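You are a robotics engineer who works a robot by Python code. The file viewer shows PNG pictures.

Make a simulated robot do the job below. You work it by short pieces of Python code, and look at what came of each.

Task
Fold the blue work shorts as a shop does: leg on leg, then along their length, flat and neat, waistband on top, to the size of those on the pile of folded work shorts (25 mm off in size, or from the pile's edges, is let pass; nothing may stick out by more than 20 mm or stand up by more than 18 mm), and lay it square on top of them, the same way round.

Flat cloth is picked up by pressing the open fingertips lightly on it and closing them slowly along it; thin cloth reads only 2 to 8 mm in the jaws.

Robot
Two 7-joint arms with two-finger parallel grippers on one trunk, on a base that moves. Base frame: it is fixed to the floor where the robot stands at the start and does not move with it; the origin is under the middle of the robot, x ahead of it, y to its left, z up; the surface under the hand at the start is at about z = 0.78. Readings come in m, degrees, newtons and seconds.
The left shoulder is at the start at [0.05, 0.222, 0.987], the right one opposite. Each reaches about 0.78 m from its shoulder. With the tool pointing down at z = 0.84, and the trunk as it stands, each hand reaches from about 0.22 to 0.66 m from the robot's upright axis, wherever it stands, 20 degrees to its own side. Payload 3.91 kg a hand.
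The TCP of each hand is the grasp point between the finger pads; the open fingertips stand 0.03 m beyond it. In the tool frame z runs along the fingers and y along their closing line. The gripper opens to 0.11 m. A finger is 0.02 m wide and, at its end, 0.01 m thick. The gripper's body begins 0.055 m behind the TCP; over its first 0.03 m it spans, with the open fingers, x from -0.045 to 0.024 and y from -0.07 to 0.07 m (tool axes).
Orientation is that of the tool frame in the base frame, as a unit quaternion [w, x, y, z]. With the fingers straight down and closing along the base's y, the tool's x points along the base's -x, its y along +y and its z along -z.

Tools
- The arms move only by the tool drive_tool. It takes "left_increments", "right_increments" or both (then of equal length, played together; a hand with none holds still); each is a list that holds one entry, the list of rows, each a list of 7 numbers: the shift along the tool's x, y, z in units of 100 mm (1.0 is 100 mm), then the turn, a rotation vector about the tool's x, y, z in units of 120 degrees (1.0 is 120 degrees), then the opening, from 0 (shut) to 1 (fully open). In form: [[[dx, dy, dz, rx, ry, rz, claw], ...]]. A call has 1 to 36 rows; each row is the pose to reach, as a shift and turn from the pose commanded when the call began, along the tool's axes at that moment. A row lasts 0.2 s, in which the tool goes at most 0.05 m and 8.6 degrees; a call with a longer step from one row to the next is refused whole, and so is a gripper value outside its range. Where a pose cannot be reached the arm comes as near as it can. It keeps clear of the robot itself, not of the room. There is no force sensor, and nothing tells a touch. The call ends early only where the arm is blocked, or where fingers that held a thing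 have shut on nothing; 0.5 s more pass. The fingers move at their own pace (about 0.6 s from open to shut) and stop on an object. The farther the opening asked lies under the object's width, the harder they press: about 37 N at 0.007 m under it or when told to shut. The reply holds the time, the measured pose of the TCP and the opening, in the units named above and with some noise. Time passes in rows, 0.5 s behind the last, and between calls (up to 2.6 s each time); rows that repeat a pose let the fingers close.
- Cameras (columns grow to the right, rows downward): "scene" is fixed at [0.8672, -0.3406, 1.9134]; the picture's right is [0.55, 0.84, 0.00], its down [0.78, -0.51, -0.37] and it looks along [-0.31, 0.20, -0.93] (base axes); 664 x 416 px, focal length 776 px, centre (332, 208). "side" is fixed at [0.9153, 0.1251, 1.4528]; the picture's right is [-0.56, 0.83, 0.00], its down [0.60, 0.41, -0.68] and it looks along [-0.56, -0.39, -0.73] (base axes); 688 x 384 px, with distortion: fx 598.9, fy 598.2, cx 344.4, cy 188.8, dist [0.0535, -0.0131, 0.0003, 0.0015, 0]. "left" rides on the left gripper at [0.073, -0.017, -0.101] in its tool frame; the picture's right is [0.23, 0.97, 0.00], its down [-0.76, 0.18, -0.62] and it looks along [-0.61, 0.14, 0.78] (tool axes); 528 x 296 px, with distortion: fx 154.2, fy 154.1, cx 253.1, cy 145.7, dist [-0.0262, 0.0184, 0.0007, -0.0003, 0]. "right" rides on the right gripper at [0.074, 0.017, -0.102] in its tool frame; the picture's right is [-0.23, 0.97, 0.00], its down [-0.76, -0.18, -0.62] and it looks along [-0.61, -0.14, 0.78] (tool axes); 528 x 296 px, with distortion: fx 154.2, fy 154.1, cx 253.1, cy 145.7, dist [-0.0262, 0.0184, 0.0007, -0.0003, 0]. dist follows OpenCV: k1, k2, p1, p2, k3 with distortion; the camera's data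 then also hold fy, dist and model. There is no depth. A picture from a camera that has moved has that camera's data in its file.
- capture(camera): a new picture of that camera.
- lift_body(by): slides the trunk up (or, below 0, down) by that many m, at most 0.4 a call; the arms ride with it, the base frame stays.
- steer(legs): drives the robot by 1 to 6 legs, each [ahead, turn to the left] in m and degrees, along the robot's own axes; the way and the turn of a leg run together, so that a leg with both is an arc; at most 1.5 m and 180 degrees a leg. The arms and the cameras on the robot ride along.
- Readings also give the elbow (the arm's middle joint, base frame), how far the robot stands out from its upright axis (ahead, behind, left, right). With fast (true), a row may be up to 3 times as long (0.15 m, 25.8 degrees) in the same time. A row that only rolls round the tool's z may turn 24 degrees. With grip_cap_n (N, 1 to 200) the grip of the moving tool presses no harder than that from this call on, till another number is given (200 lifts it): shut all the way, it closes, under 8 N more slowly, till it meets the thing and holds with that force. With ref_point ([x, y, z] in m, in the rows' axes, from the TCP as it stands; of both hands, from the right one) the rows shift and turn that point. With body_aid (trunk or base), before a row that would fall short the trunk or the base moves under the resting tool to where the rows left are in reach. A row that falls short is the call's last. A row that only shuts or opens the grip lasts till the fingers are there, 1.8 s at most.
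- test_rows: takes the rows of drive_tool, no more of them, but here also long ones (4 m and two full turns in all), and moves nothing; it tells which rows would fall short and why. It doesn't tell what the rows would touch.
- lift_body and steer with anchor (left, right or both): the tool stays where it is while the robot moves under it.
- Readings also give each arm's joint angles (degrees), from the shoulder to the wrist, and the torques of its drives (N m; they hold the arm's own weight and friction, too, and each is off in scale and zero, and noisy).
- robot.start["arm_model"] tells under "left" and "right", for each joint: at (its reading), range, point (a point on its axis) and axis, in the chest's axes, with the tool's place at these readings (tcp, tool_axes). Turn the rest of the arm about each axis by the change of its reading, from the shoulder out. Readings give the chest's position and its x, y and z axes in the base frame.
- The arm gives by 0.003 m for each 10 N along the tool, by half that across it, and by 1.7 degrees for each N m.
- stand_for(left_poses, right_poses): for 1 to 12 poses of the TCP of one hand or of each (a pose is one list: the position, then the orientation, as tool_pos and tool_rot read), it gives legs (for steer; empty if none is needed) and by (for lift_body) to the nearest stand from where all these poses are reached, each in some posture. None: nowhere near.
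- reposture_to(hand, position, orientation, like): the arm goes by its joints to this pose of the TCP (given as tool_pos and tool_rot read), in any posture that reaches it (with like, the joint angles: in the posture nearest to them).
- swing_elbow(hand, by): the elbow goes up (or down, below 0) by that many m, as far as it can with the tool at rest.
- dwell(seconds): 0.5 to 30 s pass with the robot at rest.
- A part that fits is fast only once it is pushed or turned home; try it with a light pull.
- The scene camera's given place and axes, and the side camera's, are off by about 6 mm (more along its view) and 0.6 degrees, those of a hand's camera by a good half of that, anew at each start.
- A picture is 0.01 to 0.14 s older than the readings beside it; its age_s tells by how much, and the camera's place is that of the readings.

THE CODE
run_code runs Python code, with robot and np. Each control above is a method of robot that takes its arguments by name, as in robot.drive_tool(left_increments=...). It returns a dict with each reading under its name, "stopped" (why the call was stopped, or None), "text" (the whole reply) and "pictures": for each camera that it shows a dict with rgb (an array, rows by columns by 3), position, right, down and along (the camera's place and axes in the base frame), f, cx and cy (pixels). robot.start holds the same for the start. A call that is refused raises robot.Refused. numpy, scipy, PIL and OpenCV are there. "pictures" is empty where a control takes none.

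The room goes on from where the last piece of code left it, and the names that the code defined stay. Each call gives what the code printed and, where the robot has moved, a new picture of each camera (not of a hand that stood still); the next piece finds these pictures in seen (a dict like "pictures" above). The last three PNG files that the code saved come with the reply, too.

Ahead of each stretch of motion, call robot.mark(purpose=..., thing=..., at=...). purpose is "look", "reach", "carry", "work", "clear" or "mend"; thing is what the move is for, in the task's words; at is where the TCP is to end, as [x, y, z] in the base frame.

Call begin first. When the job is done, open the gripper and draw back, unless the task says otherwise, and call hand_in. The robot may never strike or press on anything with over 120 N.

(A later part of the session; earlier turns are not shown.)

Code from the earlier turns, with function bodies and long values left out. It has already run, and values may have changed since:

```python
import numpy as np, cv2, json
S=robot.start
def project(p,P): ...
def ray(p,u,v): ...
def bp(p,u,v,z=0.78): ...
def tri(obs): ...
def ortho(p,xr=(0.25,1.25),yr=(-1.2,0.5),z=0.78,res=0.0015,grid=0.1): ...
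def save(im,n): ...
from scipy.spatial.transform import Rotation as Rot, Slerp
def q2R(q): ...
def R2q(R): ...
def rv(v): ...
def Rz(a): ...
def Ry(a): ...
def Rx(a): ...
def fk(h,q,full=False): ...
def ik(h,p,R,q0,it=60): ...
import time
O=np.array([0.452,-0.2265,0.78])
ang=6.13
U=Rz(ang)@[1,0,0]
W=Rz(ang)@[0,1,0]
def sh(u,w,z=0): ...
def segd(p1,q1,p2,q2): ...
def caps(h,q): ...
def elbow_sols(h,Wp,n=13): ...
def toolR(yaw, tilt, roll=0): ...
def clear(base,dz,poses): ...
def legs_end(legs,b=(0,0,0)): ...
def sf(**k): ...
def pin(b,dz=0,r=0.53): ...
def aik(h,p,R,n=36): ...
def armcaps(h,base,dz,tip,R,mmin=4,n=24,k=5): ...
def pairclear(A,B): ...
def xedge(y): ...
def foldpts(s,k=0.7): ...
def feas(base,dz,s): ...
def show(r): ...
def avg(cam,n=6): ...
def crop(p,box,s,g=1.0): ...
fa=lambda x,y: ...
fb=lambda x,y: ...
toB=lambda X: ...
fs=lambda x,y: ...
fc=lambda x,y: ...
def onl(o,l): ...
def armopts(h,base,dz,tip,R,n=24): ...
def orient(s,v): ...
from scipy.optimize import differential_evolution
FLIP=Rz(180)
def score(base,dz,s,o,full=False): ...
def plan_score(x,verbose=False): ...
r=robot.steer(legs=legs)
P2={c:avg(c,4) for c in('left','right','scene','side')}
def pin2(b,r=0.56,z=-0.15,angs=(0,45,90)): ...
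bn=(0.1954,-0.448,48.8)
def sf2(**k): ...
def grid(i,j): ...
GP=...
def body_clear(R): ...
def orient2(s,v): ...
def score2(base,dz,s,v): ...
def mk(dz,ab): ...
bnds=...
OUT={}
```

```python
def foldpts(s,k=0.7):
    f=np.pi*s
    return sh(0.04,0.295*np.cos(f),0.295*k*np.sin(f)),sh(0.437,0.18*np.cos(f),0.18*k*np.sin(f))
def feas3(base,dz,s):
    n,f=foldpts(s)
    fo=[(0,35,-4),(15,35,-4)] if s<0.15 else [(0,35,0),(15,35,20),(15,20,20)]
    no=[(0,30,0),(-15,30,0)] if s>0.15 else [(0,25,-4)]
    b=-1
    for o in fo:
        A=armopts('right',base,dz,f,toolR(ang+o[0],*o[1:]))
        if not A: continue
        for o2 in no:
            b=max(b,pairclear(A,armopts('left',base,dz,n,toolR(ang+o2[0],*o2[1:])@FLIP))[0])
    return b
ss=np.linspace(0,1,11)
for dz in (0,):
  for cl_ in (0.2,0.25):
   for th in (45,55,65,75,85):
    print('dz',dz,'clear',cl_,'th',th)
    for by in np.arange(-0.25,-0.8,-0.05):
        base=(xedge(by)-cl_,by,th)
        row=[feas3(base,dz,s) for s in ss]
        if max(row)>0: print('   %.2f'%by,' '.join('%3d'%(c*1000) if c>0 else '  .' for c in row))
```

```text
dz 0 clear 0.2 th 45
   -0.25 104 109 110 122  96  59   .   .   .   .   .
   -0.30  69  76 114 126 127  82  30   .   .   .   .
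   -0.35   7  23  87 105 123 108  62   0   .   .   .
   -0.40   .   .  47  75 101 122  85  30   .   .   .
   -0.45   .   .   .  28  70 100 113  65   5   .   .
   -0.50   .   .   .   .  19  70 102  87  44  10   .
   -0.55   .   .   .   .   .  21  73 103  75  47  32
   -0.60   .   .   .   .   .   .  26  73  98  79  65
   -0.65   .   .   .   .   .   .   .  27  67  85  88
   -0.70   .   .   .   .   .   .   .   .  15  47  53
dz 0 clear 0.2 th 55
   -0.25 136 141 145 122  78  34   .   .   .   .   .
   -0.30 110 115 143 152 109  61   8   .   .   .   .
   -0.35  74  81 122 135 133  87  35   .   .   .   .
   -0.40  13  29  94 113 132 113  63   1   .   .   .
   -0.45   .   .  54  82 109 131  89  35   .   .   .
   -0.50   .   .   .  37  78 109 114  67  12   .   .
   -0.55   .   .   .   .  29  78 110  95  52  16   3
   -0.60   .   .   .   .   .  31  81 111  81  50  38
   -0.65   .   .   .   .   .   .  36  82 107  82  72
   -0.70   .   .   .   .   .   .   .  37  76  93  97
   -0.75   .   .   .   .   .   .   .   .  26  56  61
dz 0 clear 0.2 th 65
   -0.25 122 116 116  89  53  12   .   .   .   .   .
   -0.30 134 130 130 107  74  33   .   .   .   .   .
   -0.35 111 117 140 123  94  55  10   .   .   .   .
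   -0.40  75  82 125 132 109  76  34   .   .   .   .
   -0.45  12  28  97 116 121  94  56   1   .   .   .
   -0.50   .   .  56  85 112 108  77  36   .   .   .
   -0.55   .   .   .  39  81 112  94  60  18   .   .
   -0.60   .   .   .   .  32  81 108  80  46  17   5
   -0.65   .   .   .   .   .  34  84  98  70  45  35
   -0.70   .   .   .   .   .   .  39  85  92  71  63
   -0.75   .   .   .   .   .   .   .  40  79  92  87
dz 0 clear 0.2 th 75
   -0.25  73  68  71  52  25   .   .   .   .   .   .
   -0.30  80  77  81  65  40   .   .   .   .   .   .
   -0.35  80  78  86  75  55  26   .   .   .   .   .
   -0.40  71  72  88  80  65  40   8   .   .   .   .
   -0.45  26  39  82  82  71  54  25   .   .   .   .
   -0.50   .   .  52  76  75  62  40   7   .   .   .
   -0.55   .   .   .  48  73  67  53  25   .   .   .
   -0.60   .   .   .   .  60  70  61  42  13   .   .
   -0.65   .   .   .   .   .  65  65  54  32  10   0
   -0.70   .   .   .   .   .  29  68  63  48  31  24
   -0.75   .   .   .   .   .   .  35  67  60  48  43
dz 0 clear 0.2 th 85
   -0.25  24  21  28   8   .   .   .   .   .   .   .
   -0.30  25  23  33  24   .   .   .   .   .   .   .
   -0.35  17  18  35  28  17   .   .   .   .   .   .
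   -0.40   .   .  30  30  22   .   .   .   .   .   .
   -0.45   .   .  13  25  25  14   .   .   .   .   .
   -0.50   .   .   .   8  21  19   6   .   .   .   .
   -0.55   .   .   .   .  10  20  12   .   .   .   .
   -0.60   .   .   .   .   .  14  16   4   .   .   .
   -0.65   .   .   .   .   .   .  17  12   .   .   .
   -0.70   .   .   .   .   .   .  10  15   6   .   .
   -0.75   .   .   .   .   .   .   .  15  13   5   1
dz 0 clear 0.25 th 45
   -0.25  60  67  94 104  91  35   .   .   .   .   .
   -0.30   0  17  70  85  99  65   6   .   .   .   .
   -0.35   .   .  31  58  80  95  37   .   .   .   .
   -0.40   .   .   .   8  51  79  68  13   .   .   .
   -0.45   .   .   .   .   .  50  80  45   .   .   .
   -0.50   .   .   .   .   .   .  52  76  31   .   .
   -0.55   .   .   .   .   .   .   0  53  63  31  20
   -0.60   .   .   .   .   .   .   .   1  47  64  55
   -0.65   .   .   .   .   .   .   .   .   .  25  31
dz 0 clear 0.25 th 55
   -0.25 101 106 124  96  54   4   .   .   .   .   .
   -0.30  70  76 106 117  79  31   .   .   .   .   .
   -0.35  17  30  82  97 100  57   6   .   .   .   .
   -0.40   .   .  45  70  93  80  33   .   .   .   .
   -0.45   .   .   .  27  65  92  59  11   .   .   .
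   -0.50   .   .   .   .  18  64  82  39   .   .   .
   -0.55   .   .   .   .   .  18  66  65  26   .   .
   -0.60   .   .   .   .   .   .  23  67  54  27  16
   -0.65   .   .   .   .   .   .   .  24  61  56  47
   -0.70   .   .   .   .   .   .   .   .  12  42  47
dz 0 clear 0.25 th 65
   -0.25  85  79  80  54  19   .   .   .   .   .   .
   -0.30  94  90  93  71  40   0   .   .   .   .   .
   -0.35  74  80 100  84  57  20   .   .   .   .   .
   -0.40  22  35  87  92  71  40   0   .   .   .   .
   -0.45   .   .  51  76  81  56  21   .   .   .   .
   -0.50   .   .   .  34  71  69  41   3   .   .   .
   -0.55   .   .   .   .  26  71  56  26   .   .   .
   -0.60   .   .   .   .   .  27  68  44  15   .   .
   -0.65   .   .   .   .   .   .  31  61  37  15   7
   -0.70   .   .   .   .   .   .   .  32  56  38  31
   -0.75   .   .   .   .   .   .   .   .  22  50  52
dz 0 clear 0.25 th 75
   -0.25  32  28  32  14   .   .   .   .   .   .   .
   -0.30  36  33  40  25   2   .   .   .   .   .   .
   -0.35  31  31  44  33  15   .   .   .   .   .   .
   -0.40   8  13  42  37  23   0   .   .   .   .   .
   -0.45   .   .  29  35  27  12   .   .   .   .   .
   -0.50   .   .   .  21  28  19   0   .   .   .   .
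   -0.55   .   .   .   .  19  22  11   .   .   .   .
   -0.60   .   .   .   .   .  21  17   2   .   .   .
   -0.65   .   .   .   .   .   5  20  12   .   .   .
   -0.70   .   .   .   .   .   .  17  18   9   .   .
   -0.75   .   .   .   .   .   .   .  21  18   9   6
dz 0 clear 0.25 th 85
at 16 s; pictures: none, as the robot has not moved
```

```python
def ev(base,n,f,on,of,dz=0):
    Rn=toolR(ang+on[0],*on[1:])@FLIP; Rf=toolR(ang+of[0],*of[1:])
    A=armopts('right',base,dz,f,Rf,48); B=armopts('left',base,dz,n,Rn,48)
    c,arg=pairclear(A,B)
    print(np.round(base,3),'c %.3f'%c,'R %.3f L %.3f'%(max([a[1] for a in A]+[-1]),max([a[1] for a in B]+[-1])),'body %.3f %.3f'%(body_clear(Rn),body_clear(Rf)),None if arg is None else (arg[0].round().tolist(),arg[1].round().tolist()))
def uw(p): return np.round([(p-O)@U,(p-O)@W,p[2]-0.78],3)
for dz in (0,-0.04):
  for th,y1 in ((80,-0.37),(84,-0.37)):
    print('---',dz,th)
    b=(xedge(y1)-0.203,y1,th)
    ev(b,sh(0.04,0.295),sh(0.44,0.18),(0,36,-4),(0,30,-4),dz)
    n1,f1=sh(0.055,0.135,0.15),sh(0.452,0.14,0.07)
    ev(b,n1,f1,(0,45,0),(0,30,0),dz)
    d=-0.24*(Rz(th)@[1,0,0]); b=legs_end([[-0.24,0]],b); n2,f2=n1+d,f1+d; print(uw(n2),uw(f2))
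    for leg in ([-0.03,-12],[-0.06,-25]):
        b2=legs_end([leg],b); ev(b2,n2,f2,(0,45,0),(0,30,0),dz)
    b2=legs_end([[-0.04,0],[0,55-th]],b)
    ev(legs_end([[-0.04,0]],b),n2,f2,(0,45,0),(0,30,0),dz)
    ev(b2,n2,f2,(0,45,0),(0,30,0),dz)
    ev(b2,sh(0.04,-0.30,0.01),sh(0.44,-0.185,0.01),(-10,36,5),(10,35,22),dz)
```

```text
--- 0 80
[ 0.17 -0.37 80.  ] c 0.077 R 0.107 L 0.077 body 0.037 0.055 ([86.0, 68.0, -87.0, 67.0, -121.0, 83.0, -106.0], [87.0, -4.0, -92.0, 66.0, -85.0, 52.0, -5.0])
[ 0.17 -0.37 80.  ] c 0.065 R 0.121 L 0.065 body 0.028 0.058 ([112.0, 76.0, -107.0, 74.0, -115.0, 85.0, -109.0], [110.0, -7.0, -88.0, 94.0, -95.0, 49.0, 36.0])
[-0.012 -0.096  0.15 ] [ 0.385 -0.091  0.07 ]
[ 0.12  -0.635 68.   ] c 0.063 R 0.063 L 0.118 body 0.028 0.058 ([73.0, 14.0, 27.0, 48.0, 141.0, 91.0, -155.0], [110.0, 7.0, -92.0, 99.0, -97.0, 50.0, 40.0])
[ 0.105 -0.661 55.   ] c -1.000 R -1.000 L 0.157 body 0.028 0.058 None
[ 0.121 -0.645 80.   ] c 0.067 R 0.096 L 0.067 body 0.028 0.058 ([93.0, 68.0, -84.0, 62.0, -121.0, 87.0, -114.0], [109.0, -6.0, -90.0, 87.0, -89.0, 47.0, 26.0])
[ 0.121 -0.645 55.   ] c -1.000 R -1.000 L 0.136 body 0.028 0.058 None
[ 0.121 -0.645 55.   ] c 0.029 R 0.069 L 0.029 body 0.036 0.026 ([95.0, 50.0, -109.0, 51.0, -88.0, 41.0, -129.0], [82.0, -16.0, -89.0, 94.0, -128.0, 74.0, 52.0])
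--- 0 84
[ 0.17 -0.37 84.  ] c 0.052 R 0.117 L 0.052 body 0.037 0.055 ([84.0, 75.0, -85.0, 71.0, -121.0, 84.0, -106.0], [87.0, -10.0, -92.0, 60.0, -82.0, 52.0, -10.0])
[ 0.17 -0.37 84.  ] c 0.049 R 0.104 L 0.049 body 0.028 0.058 ([94.0, 84.0, -84.0, 77.0, -120.0, 89.0, -111.0], [115.0, -11.0, -92.0, 90.0, -87.0, 43.0, 32.0])
[ 0.005 -0.1    0.15 ] [ 0.402 -0.095  0.07 ]
[ 0.139 -0.638 72.   ] c 0.080 R 0.080 L 0.102 body 0.028 0.058 ([82.0, 53.0, -61.0, 55.0, -134.0, 91.0, -120.0], [110.0, 2.0, -91.0, 96.0, -95.0, 49.0, 37.0])
[ 0.126 -0.665 59.   ] c -1.000 R -1.000 L 0.161 body 0.028 0.058 None
[ 0.141 -0.649 84.   ] c 0.052 R 0.107 L 0.052 body 0.028 0.058 ([110.0, 75.0, -106.0, 67.0, -115.0, 84.0, -111.0], [109.0, -10.0, -90.0, 84.0, -86.0, 46.0, 22.0])
[ 0.141 -0.649 55.   ] c -1.000 R -1.000 L 0.134 body 0.028 0.058 None
[ 0.141 -0.649 55.   ] c 0.041 R 0.087 L 0.041 body 0.036 0.026 ([97.0, 52.0, -110.0, 58.0, -94.0, 41.0, -121.0], [82.0, -13.0, -89.0, 99.0, -129.0, 76.0, 54.0])
--- -0.04 80
[ 0.17 -0.37 80.  ] c 0.077 R 0.107 L 0.077 body 0.037 0.055 ([106.0, 67.0, -110.0, 67.0, -112.0, 83.0, -106.0], [91.0, -4.0, -89.0, 67.0, -83.0, 55.0, -4.0])
[ 0.17 -0.37 80.  ] c 0.067 R 0.109 L 0.067 body 0.028 0.058 ([124.0, 74.0, -116.0, 72.0, -112.0, 88.0, -112.0], [119.0, -6.0, -89.0, 91.0, -83.0, 47.0, 32.0])
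[-0.012 -0.096  0.15 ] [ 0.385 -0.091  0.07 ]
[ 0.12  -0.635 68.   ] c 0.055 R 0.055 L 0.117 body 0.028 0.058 ([79.0, 15.0, 25.0, 45.0, 140.0, 94.0, -156.0], [114.0, 6.0, -88.0, 96.0, -91.0, 53.0, 36.0])
[ 0.105 -0.661 55.   ] c -1.000 R -1.000 L 0.170 body 0.028 0.058 None
[ 0.121 -0.645 80.   ] c 0.066 R 0.090 L 0.066 body 0.028 0.058 ([112.0, 66.0, -106.0, 60.0, -112.0, 86.0, -115.0], [118.0, -6.0, -92.0, 84.0, -77.0, 45.0, 22.0])
[ 0.121 -0.645 55.   ] c -1.000 R -1.000 L 0.149 body 0.028 0.058 None
[ 0.121 -0.645 55.   ] c 0.029 R 0.070 L 0.029 body 0.036 0.026 ([96.0, 50.0, -101.0, 51.0, -92.0, 48.0, -130.0], [98.0, -16.0, -91.0, 94.0, -115.0, 68.0, 56.0])
--- -0.04 84
[ 0.17 -0.37 84.  ] c 0.053 R 0.117 L 0.053 body 0.037 0.055 ([114.0, 74.0, -117.0, 71.0, -112.0, 83.0, -106.0], [91.0, -10.0, -89.0, 61.0, -80.0, 56.0, -9.0])
[ 0.17 -0.37 84.  ] c 0.051 R 0.092 L 0.051 body 0.028 0.058 ([122.0, 82.0, -109.0, 75.0, -117.0, 92.0, -113.0], [119.0, -10.0, -88.0, 87.0, -81.0, 46.0, 28.0])
[ 0.005 -0.1    0.15 ] [ 0.402 -0.095  0.07 ]
[ 0.139 -0.638 72.   ] c 0.074 R 0.074 L 0.101 body 0.028 0.058 ([94.0, 53.0, -76.0, 53.0, -126.0, 91.0, -120.0], [114.0, 2.0, -88.0, 93.0, -89.0, 52.0, 33.0])
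[ 0.126 -0.665 59.   ] c -1.000 R -1.000 L 0.159 body 0.028 0.058 None
[ 0.141 -0.649 84.   ] c 0.051 R 0.101 L 0.051 body 0.028 0.058 ([121.0, 73.0, -114.0, 64.0, -112.0, 87.0, -114.0], [118.0, -10.0, -91.0, 80.0, -74.0, 45.0, 17.0])
[ 0.141 -0.649 55.   ] c -1.000 R -1.000 L 0.147 body 0.028 0.058 None
[ 0.141 -0.649 55.   ] c 0.041 R 0.088 L 0.041 body 0.036 0.026 ([97.0, 52.0, -102.0, 59.0, -97.0, 49.0, -123.0], [98.0, -13.0, -91.0, 99.0, -116.0, 69.0, 59.0])
at 16 s; pictures: none, as the robot has not moved
```

```python
legs=[[-0.052,0],[0,43],[0.118,-9.5]]
print(legs_end(legs,bn))
robot.mark(purpose='reach',thing='blue work shorts, left side',at=[0.55,0.0,1.02])
r=robot.steer(legs=legs); show(r); last=r
```

```text
[ 0.167 -0.369 82.3  ]
{'stopped': None, 'clock': 19.7, 'left_tool_pos': [0.2227, 0.0571, 1.0223], 'left_tool_rot': [0.0, -0.653, 0.757, 0.0], 'left_grip_width': 0.11, 'left_joint angles': [127.9, 10.3, -101.1, 74.6, -53.2, 96.8, -117.2], 'left_joint torques': [11.44, 1.68, 6.17, -3.56, -0.2, -0.26, 0.06], 'left_elbow': [-0.042, -0.05, 1.166], 'right_tool_pos': [0.5507, -0.012, 1.0215], 'right_tool_rot': [0.0, -0.653, 0.758, 0.0], 'right_grip_width': 0.11, 'right_joint angles': [147.7, 53.5, -126.9, 91.7, -58.6, 102.0, -149.3], 'right_joint torques': [8.44, -4.97, 4.91, -2.42, 0.02, -0.02, -0.03], 'right_elbow': [0.64, -0.277, 1.141], 'trunk travel left (down, up)': [-0.229, 0.253], 'robot x, y, heading': [0.1684, -0.3708, 81.5], 'stands out': [0.48, 0.29, 0.32, 0.52], 'chest position': [0.1695, -0.3703, 0.9874]}
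at 20 s; pictures: scene, right, left, side
```

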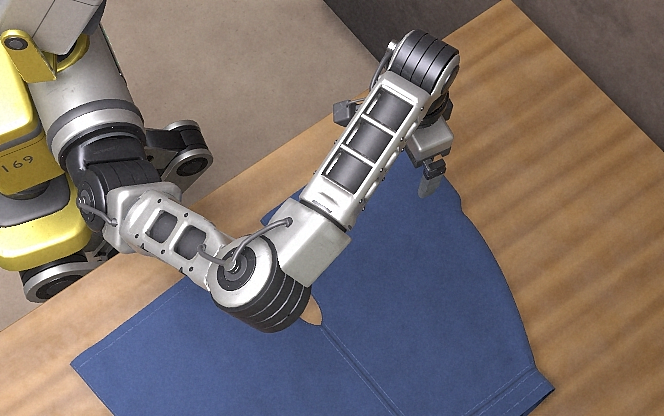

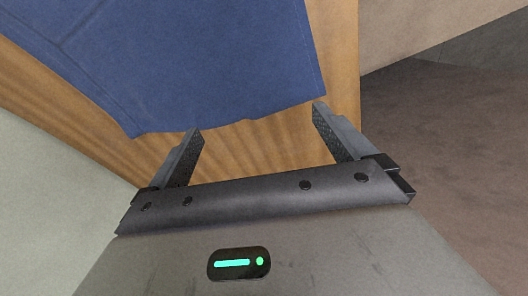

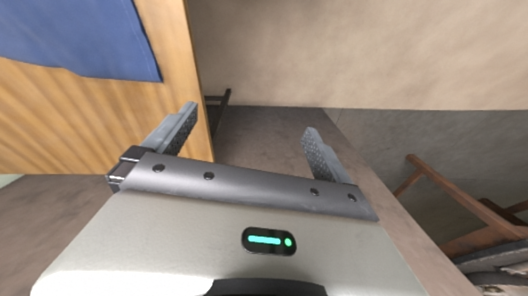

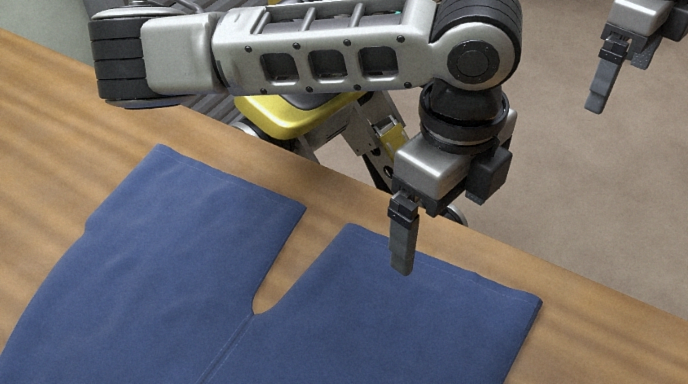

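```python
HN=('left','right')
def meas(r,h): return np.array(r[h+'_tool_pos'],float),q2R(r[h+'_tool_rot'])
cmd={h:meas(last,h) for h in HN}; grip={h:1.0 for h in HN}
def sync(r=None):
    r=r or last
    for h in HN: cmd[h]=meas(r,h)
def tipP(tip,R): return (np.asarray(tip)-0.03*R[:,2],R)
def tipof(P): return P[0]+0.03*P[1][:,2]
def rows_of(h,seq):
    p0,R0=cmd[h]; out=[]
    for p,R,g in seq:
        out.append([float(x) for x in np.r_[R0.T@(p-p0)/0.1,np.degrees(Rot.from_matrix(R0.T@R).as_rotvec())/120,np.clip(g,0,1)]])
    return out
def ease(t,a=0.25):
    t=np.asarray(t,float); v=1/(1-a)
    return np.where(t<a,v*t*t/(2*a),np.where(t>1-a,1-v*(1-t)**2/(2*a),v*(t-a/2)))
from scipy.interpolate import PchipInterpolator
def curve(h,keys,n,a=0.2,start=None):
    """keys: list of (t,tip,R,grip); smooth path of the fingertip centre from the commanded pose"""
    s=start or (tipof(cmd[h]),cmd[h][1],grip[h])
    ks=[(0,)+tuple(s)]+list(keys); T=[k[0] for k in ks]
    tt=np.arange(1,n+1)/n; tt=np.clip(ease(tt,a) if a else tt,0,1)*T[-1]
    P=PchipInterpolator(T,np.array([k[1] for k in ks]))(tt)
    Rs=Slerp(T,Rot.from_matrix([k[2] for k in ks]))(tt).as_matrix()
    G=np.interp(tt,T,[k[3] for k in ks])
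    return [tipP(p,R)+(g,) for p,R,g in zip(P,Rs,G)]
def steps(h,seq):
    L=[cmd[h]]+[s[:2] for s in seq]
    return round(max(np.linalg.norm(b[0]-a[0]) for a,b in zip(L,L[1:])),3),round(max(np.degrees(Rot.from_matrix(a[1].T@b[1]).magnitude()) for a,b in zip(L,L[1:])),1)
def test(**seqs):
    print({h:steps(h,s) for h,s in seqs.items()})
    r=robot.test_rows(**{h+'_increments':[rows_of(h,s)] for h,s in seqs.items()}); print(r['text']); return r
def brief(r):
    print('t',r.get('clock'),'stopped:',r['stopped'],'base',r.get('robot x, y, heading'),'chest',r.get('chest position'))
    for h in HN:
        m=meas(r,h)
        print(' ',h,'tip',tipof(m).round(4),'err mm',((m[0]-cmd[h][0])*1000).round(1),'deg %.1f'%np.degrees(Rot.from_matrix(m[1].T@cmd[h][1]).magnitude()),'w',r[h+'_grip_width'],'q',r[h+'_joint angles'],'tq',r[h+'_joint torques'],'elbow',r[h+'_elbow'])
    for k in r:
        if k not in S and k not in('stopped','text','pictures'): print('  ',k,':',r[k])
def run(extra={},**seqs):
    global last
    r=robot.drive_tool(**{h+'_increments':[rows_of(h,s)] for h,s in seqs.items()},**extra)
    for h,s in seqs.items(): cmd[h]=s[-1][:2]; grip[h]=s[-1][2]
    last=r; brief(r)
    if r['stopped']: print(r['text'])
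    return r
Rn0=toolR(ang,33,-4)@FLIP; Rf0=toolR(ang,30,-4)
nH=sh(0.04,0.29,0.055); fH=sh(0.44,0.177,0.055)
sL=curve('left',[(0.6,nH+[-0.07,0,0.09],Slerp([0,1],Rot.from_matrix([cmd['left'][1],Rn0]))(0.65).as_matrix(),0.6),(1,nH,Rn0,0.52)],19,0.15)
sR=curve('right',[(0.6,fH+[-0.09,0,0.08],Slerp([0,1],Rot.from_matrix([cmd['right'][1],Rf0]))(0.65).as_matrix(),0.6),(1,fH,Rf0,0.52)],19,0.15)
t=test(left=sL,right=sR)
P3={c:avg(c,3) for c in('left','right')}
save(np.hstack([ortho(P3[c],(0.3,1.0),(-0.25,0.25),z=0.782,res=0.0007,grid=0.05) for c in('left','right')]),'c.png')
```

```text
{'left': (np.float64(0.019), np.float64(7.3)), 'right': (np.float64(0.027), np.float64(5.3))}
every row is in reach
at 20 s; pictures: scene, side, c.png
```

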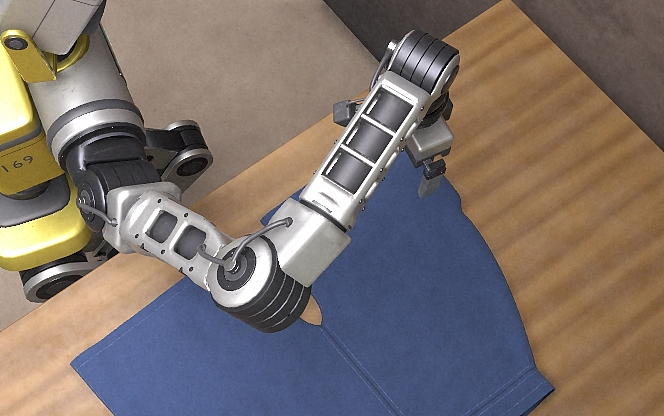

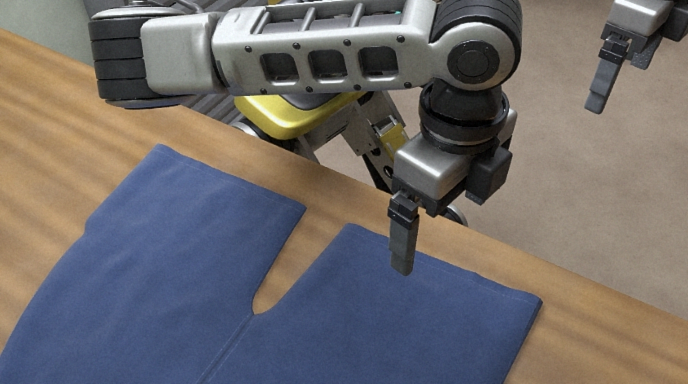

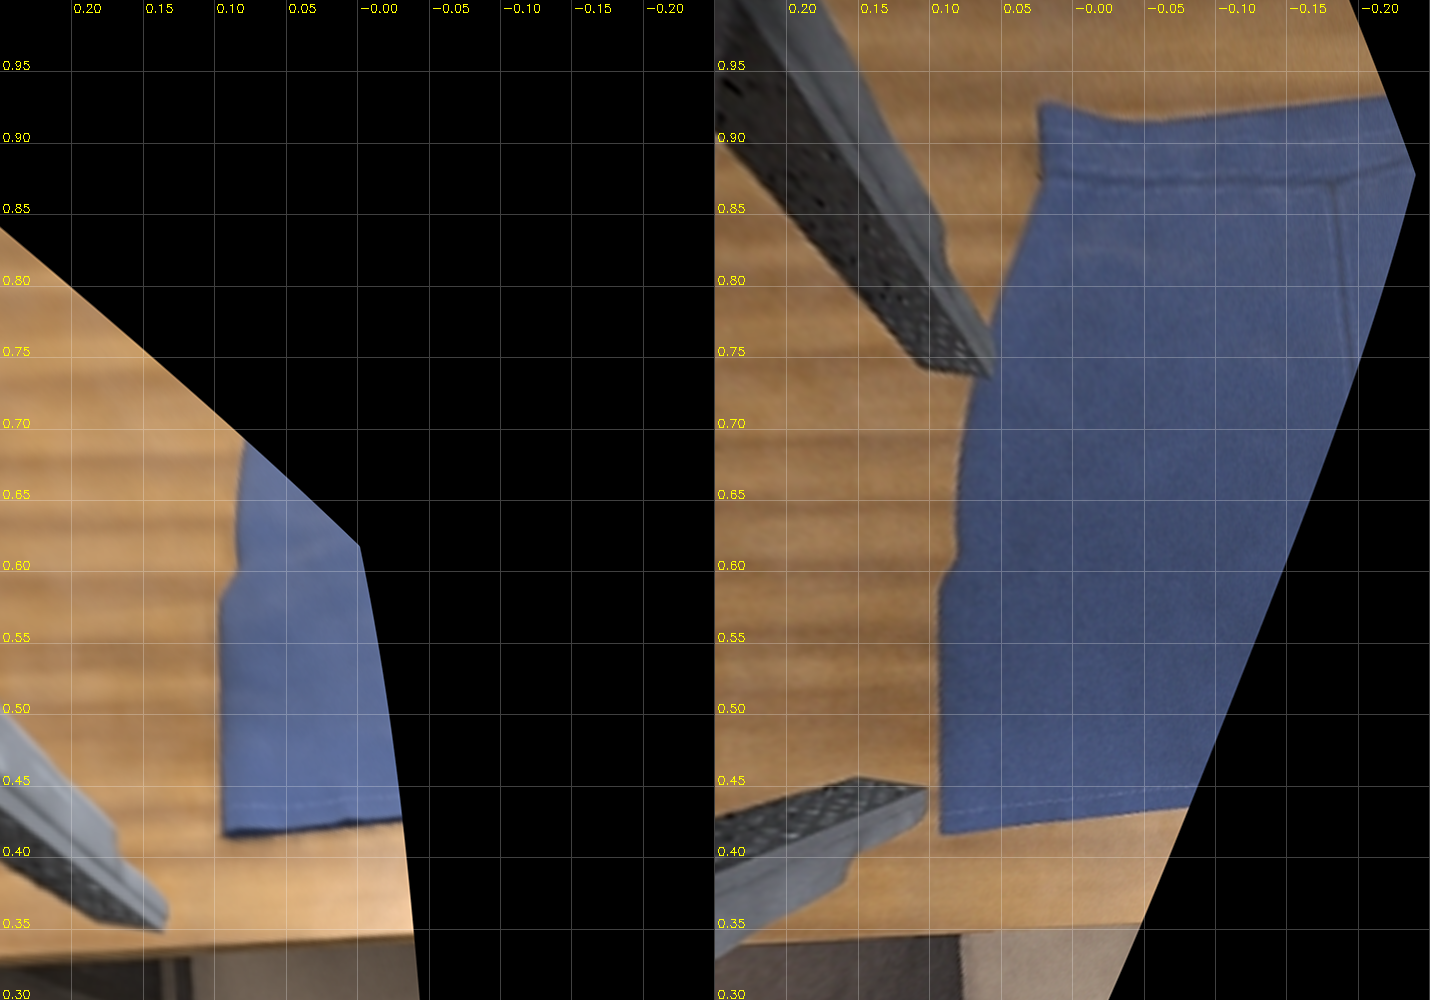

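```python
robot.mark(purpose='reach',thing='blue work shorts: left hem corner and left waist corner',at=[float(x) for x in sL[-1][0]])
r=run(left=sL,right=sR)
```

```text
t 24.0 stopped: None base [0.1684, -0.3703, 81.5] chest [0.1695, -0.37, 0.9874]
  left tip [0.4609 0.066  0.8353] err mm [ 0.2 -0.1  0.4] deg 0.3 w 0.058 q [111.8, -12.5, -117.3, 61.8, -41.2, 43.5, -17.3] tq [12.99, 2.23, 6.18, -3.47, -0.07, -0.74, 0.05] elbow [0.078, -0.033, 1.086]
  right tip [ 0.8703 -0.0039  0.835 ] err mm [-0.2 -0.4  0.1] deg 0.3 w 0.0583 q [117.1, 68.9, -122.0, 68.5, -108.6, 82.3, -106.3] tq [9.41, -4.84, 5.38, -0.85, -0.46, -0.02, -0.06] elbow [0.682, -0.28, 1.034]
   left joints allow a turn about the tool's z of : [160.0, -120.0]
   right joints allow a turn about the tool's z of : [280.0, -60.0]
at 24 s; pictures: scene, right, left, side
```

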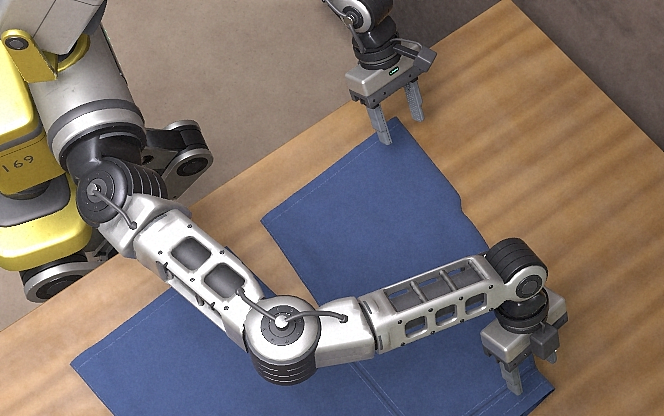

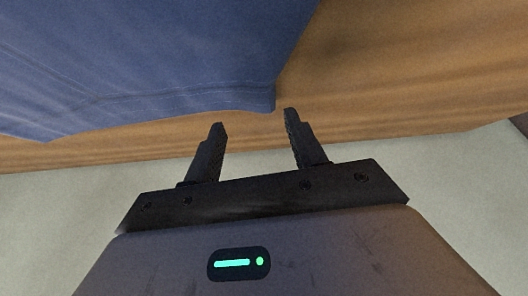

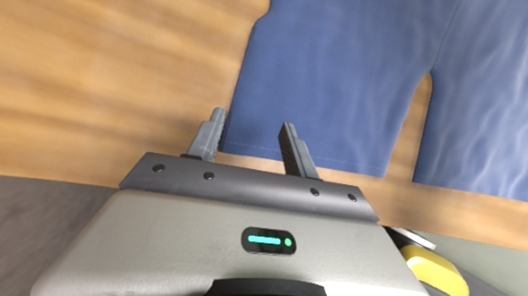

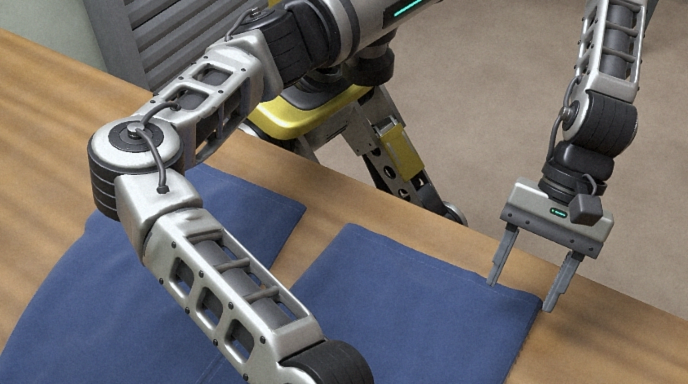

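```python
P4={c:avg(c,4) for c in('left','right','scene','side')}
def tips_px(p,h,P=None,w=None):
    P=P or meas(last,h); w=last[h+'_grip_width'] if w is None else w
    pts=[P[0]+P[1]@[x,y,0.03] for y in(-w/2-0.01,-w/2,w/2,w/2+0.01) for x in(-0.01,0.01)]
    return project(p,np.array(pts))
def mark(p,box,s,pts,g=0.75):
    im=np.ascontiguousarray(crop(p,box,s,g))
    for u,v in pts: cv2.circle(im,(int((u-box[0]+0.5)*s),int((v-box[1]+0.5)*s)),2,(255,0,0),-1)
    return im
save(np.vstack([mark(P4['left'],(160,70,360,190),6,tips_px(P4['left'],'left')),mark(P4['right'],(160,50,360,170),6,tips_px(P4['right'],'right'))]),'a.png')
save(np.hstack([ortho(P4['left'],(0.38,0.68),(-0.1,0.2),z=0.782,res=0.0005,grid=0.05),ortho(P4['right'],(0.72,1.02),(-0.15,0.15),z=0.782,res=0.0005,grid=0.05)]),'b.png')
save(np.hstack([mark(P4['side'],(460,230,600,350),5,tips_px(P4['side'],'left')),mark(P4['scene'],(330,60,470,180),5,tips_px(P4['scene'],'left'))]),'c.png')
```

```text
at 24 s; pictures: a.png, b.png, c.png
```

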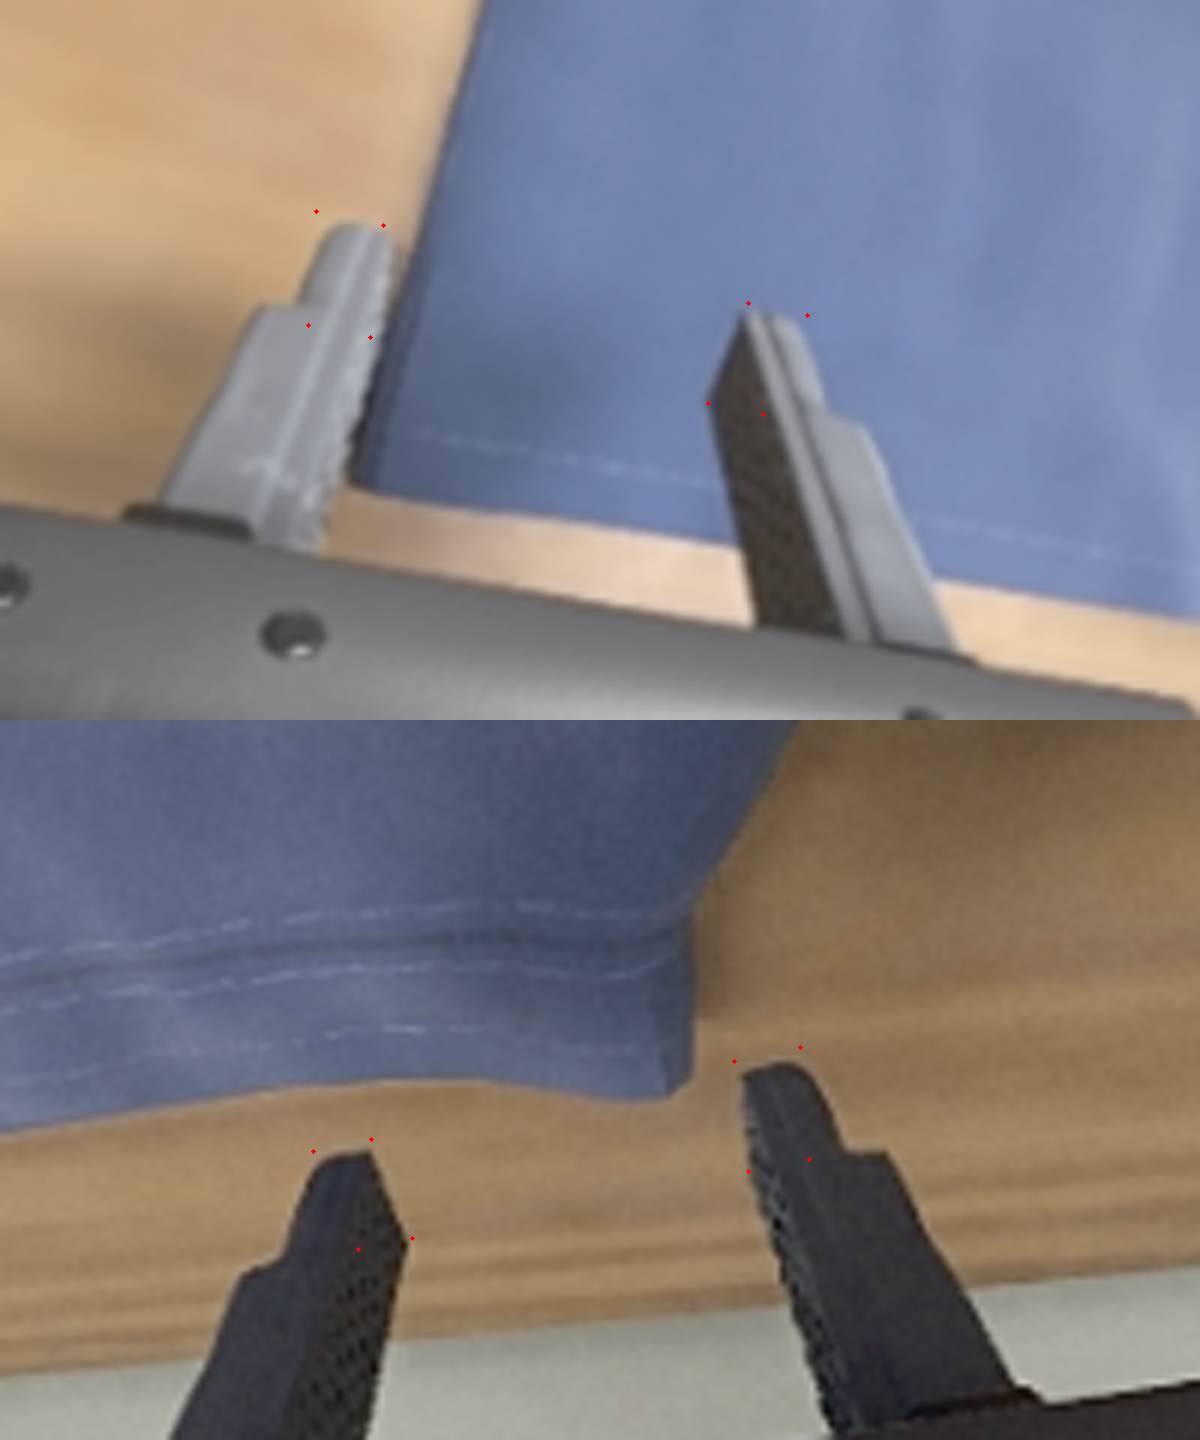

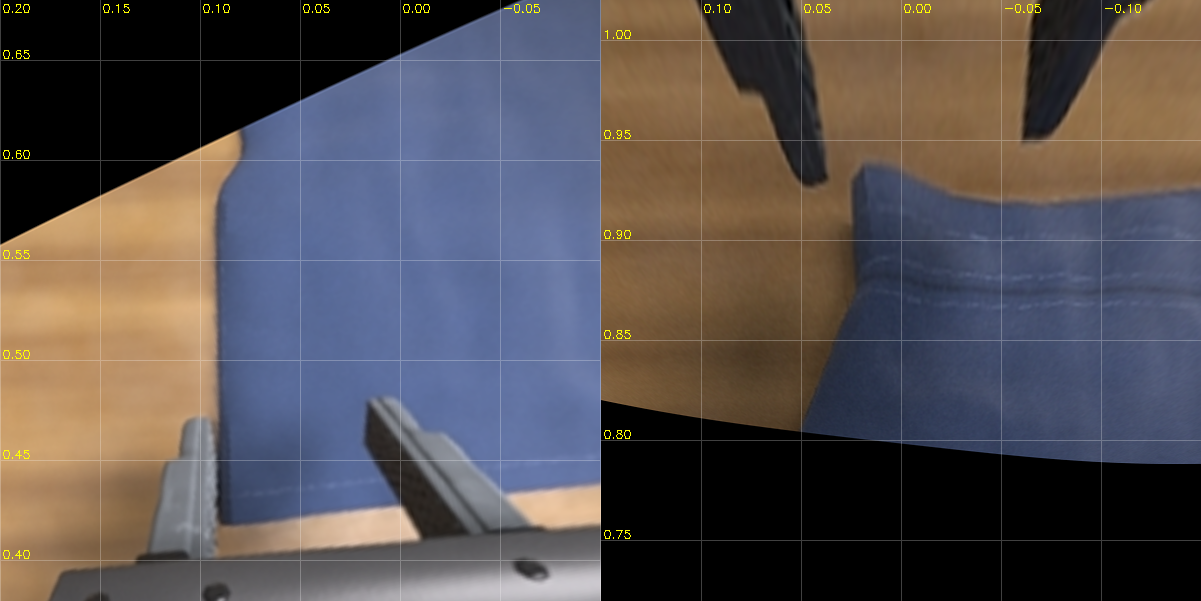

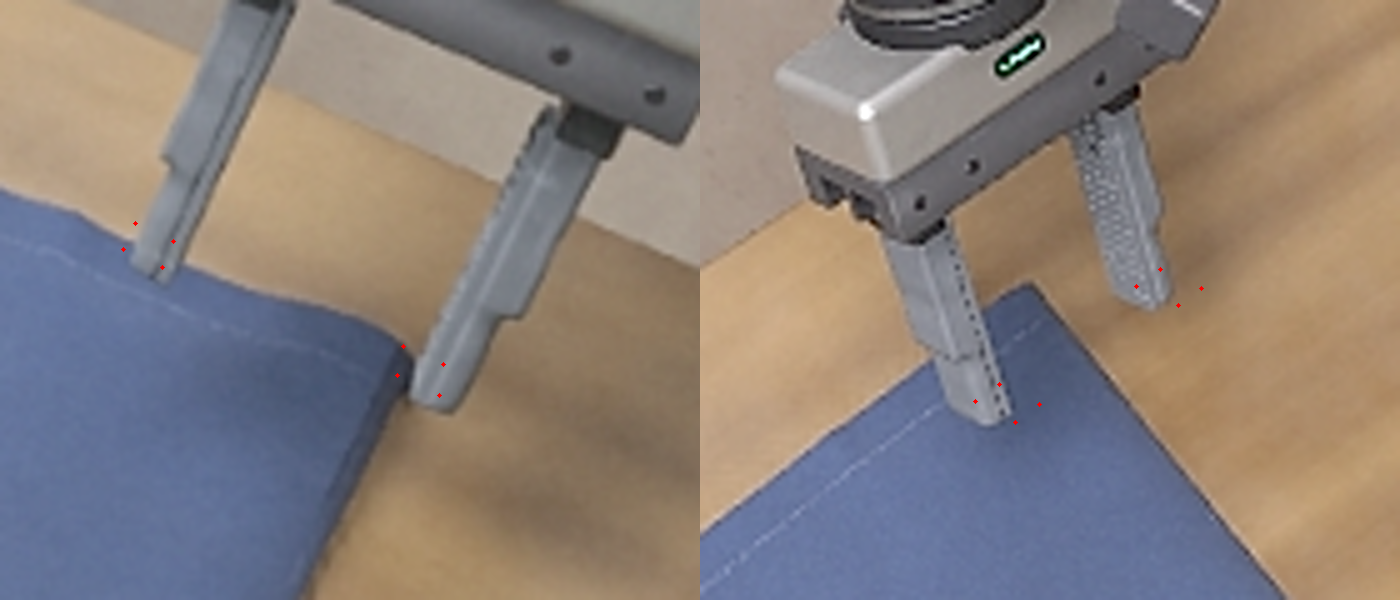

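```python
nG=np.array([0.458,0.068,0.785]); fG=np.array([0.882,0.001,0.785])
sL=curve('left',[(1,nG,Rn0,0.52)],6,0.35); sR=curve('right',[(1,fG,Rf0,0.52)],6,0.35)
robot.mark(purpose='reach',thing='blue work shorts: left hem corner and left waist corner',at=[float(x) for x in sL[-1][0]])
r=run(left=sL,right=sR)
def closeups(n='a.png'):
    global PC
    PC={c:avg(c,2) for c in('left','right','scene','side')}
    ims=[crop(PC[h],(150,40,370,190),3,0.7) for h in HN]
    rows=[np.hstack(ims)]
    for c in('side','scene'):
        L=[]
        for h in HN:
            u,v=project(PC[c],tipof(meas(last,h))); H,Wd=PC[c]['rgb'].shape[:2]
            u=int(np.clip(u-66,0,Wd-132)); v=int(np.clip(v-45,0,H-80)); L.append(crop(PC[c],(u,v,u+132,v+80),5,0.7))
        rows.append(np.hstack(L))
    save(np.vstack(rows),n)
closeups()
```

```text
t 25.5 stopped: None base [0.1684, -0.3703, 81.5] chest [0.1691, -0.3705, 0.9878]
  left tip [0.4584 0.0675 0.7874] err mm [ 0.3 -0.6  2.4] deg 0.2 w 0.0578 q [107.5, -13.2, -121.3, 62.6, -41.6, 37.9, -19.0] tq [11.49, 1.65, 4.35, -3.61, -0.31, -0.3, 0.07] elbow [0.082, -0.027, 1.064]
  right tip [0.8817 0.0012 0.787 ] err mm [-0.3  0.1  2. ] deg 0.2 w 0.0582 q [109.3, 67.4, -122.5, 64.4, -107.3, 74.4, -105.0] tq [7.89, -3.31, 3.99, -0.85, -0.02, 0.09, -0.05] elbow [0.681, -0.2679, 1.021]
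   left joints allow a turn about the tool's z of : [160.0, -130.0]
   right joints allow a turn about the tool's z of : [280.0, -60.0]
at 26 s; pictures: scene, right, left, side, a.png
```

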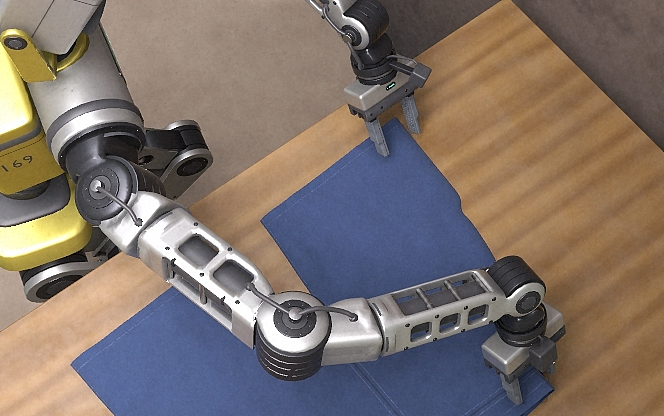

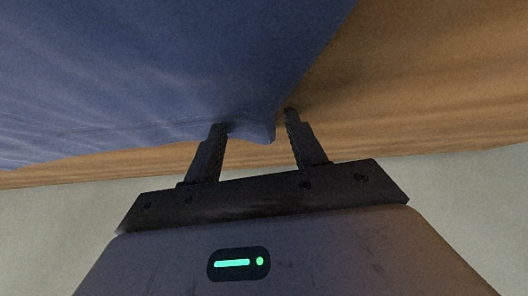

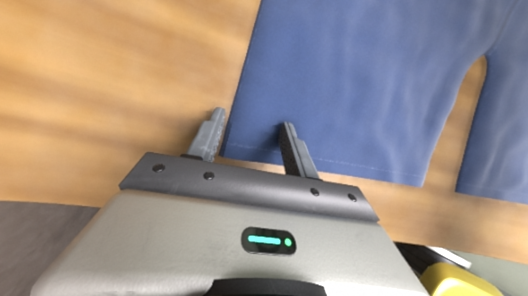

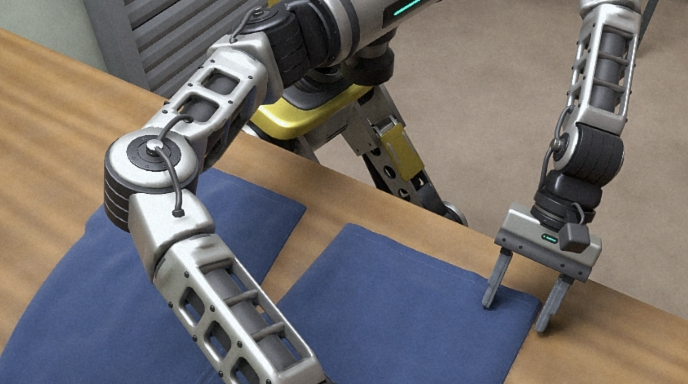

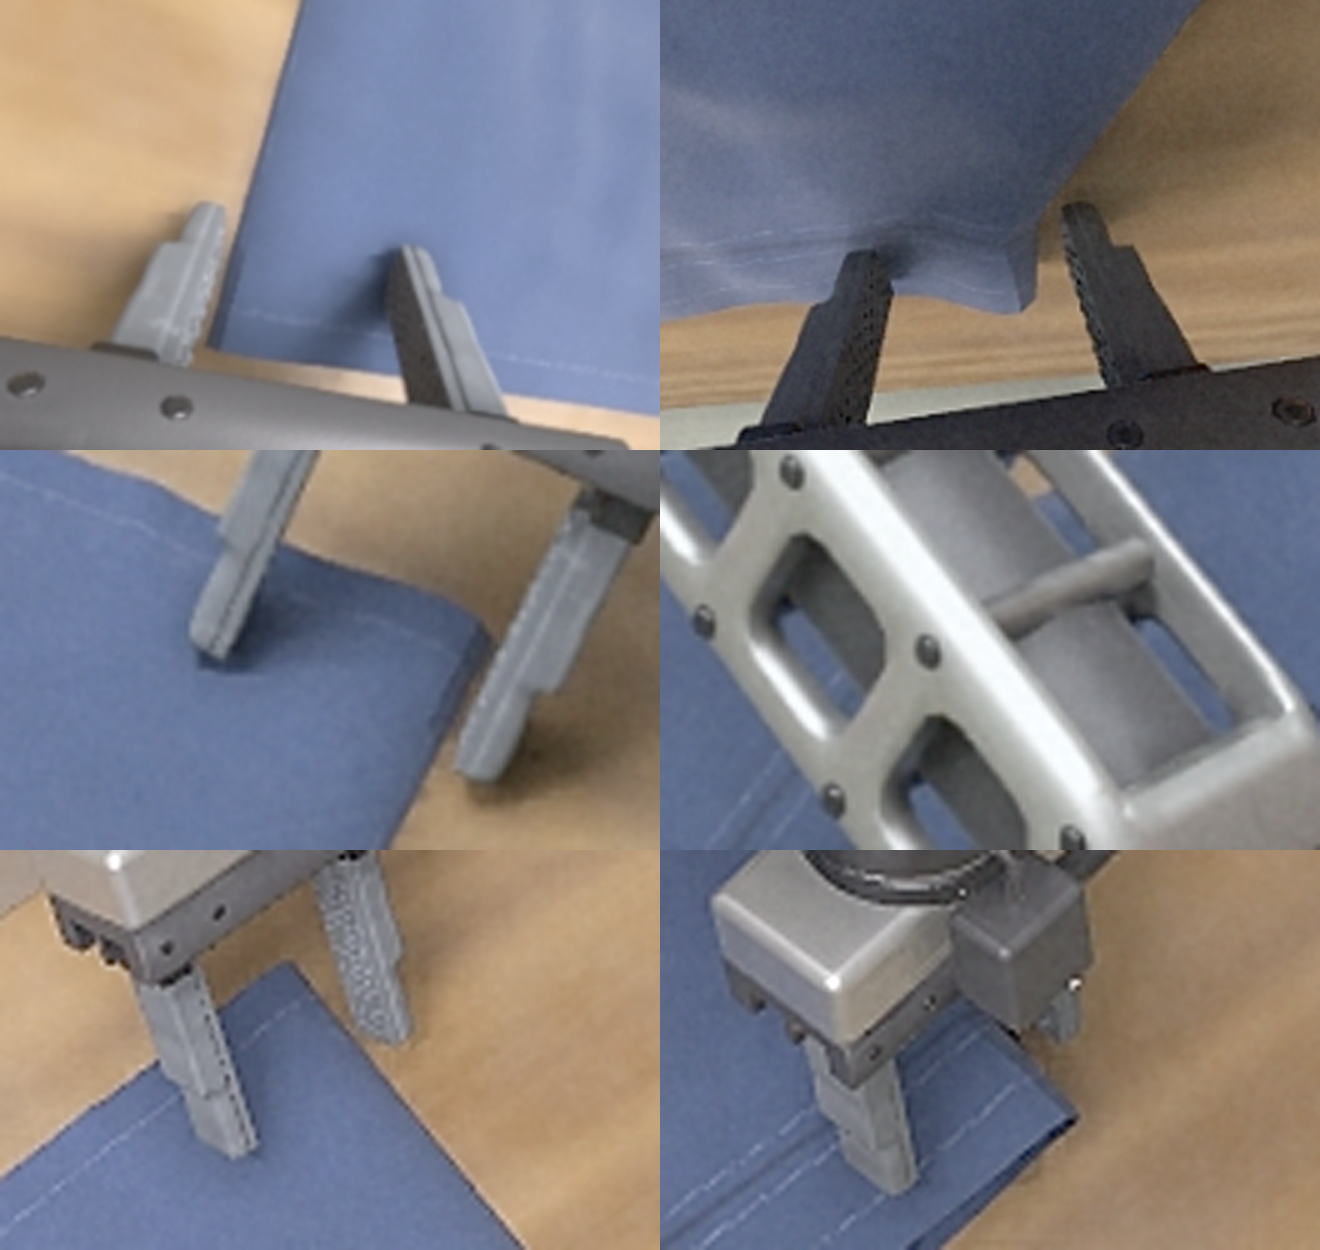

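```python
nG2=nG-0.022*W+[0,0,-0.001]; fG2=fG-0.022*W+[0,0,-0.001]
sL=curve('left',[(1,nG2,Rn0,0.0)],10,0); sR=curve('right',[(1,fG2,Rf0,0.0)],10,0)
robot.mark(purpose='reach',thing='blue work shorts: pinch the left side seam at hem and waist',at=[float(x) for x in sL[-1][0]])
r=run(left=sL,right=sR)
closeups()
```

```text
t 28.0 stopped: None base [0.1684, -0.3703, 81.5] chest [0.1688, -0.3703, 0.9877]
  left tip [0.4606 0.0474 0.7882] err mm [0.1 1.1 4.1] deg 0.6 w 0.0037 q [110.1, -13.4, -122.2, 68.0, -42.3, 34.1, -14.8] tq [9.5, 1.24, 4.69, -1.74, -0.08, -0.07, 0.1] elbow [0.082, -0.031, 1.076]
  right tip [ 0.8831 -0.0192  0.7874] err mm [-1.3  1.5  3.3] deg 0.5 w 0.0086 q [111.5, 72.1, -122.5, 69.9, -110.4, 75.6, -104.4] tq [6.63, -2.15, 3.65, -1.61, -0.19, 0.3, -0.03] elbow [0.687, -0.292, 1.017]
   left joints allow a turn about the tool's z of : [170.0, -110.0]
   right joints allow a turn about the tool's z of : [280.0, -70.0]
at 28 s; pictures: scene, right, left, side, a.png
```

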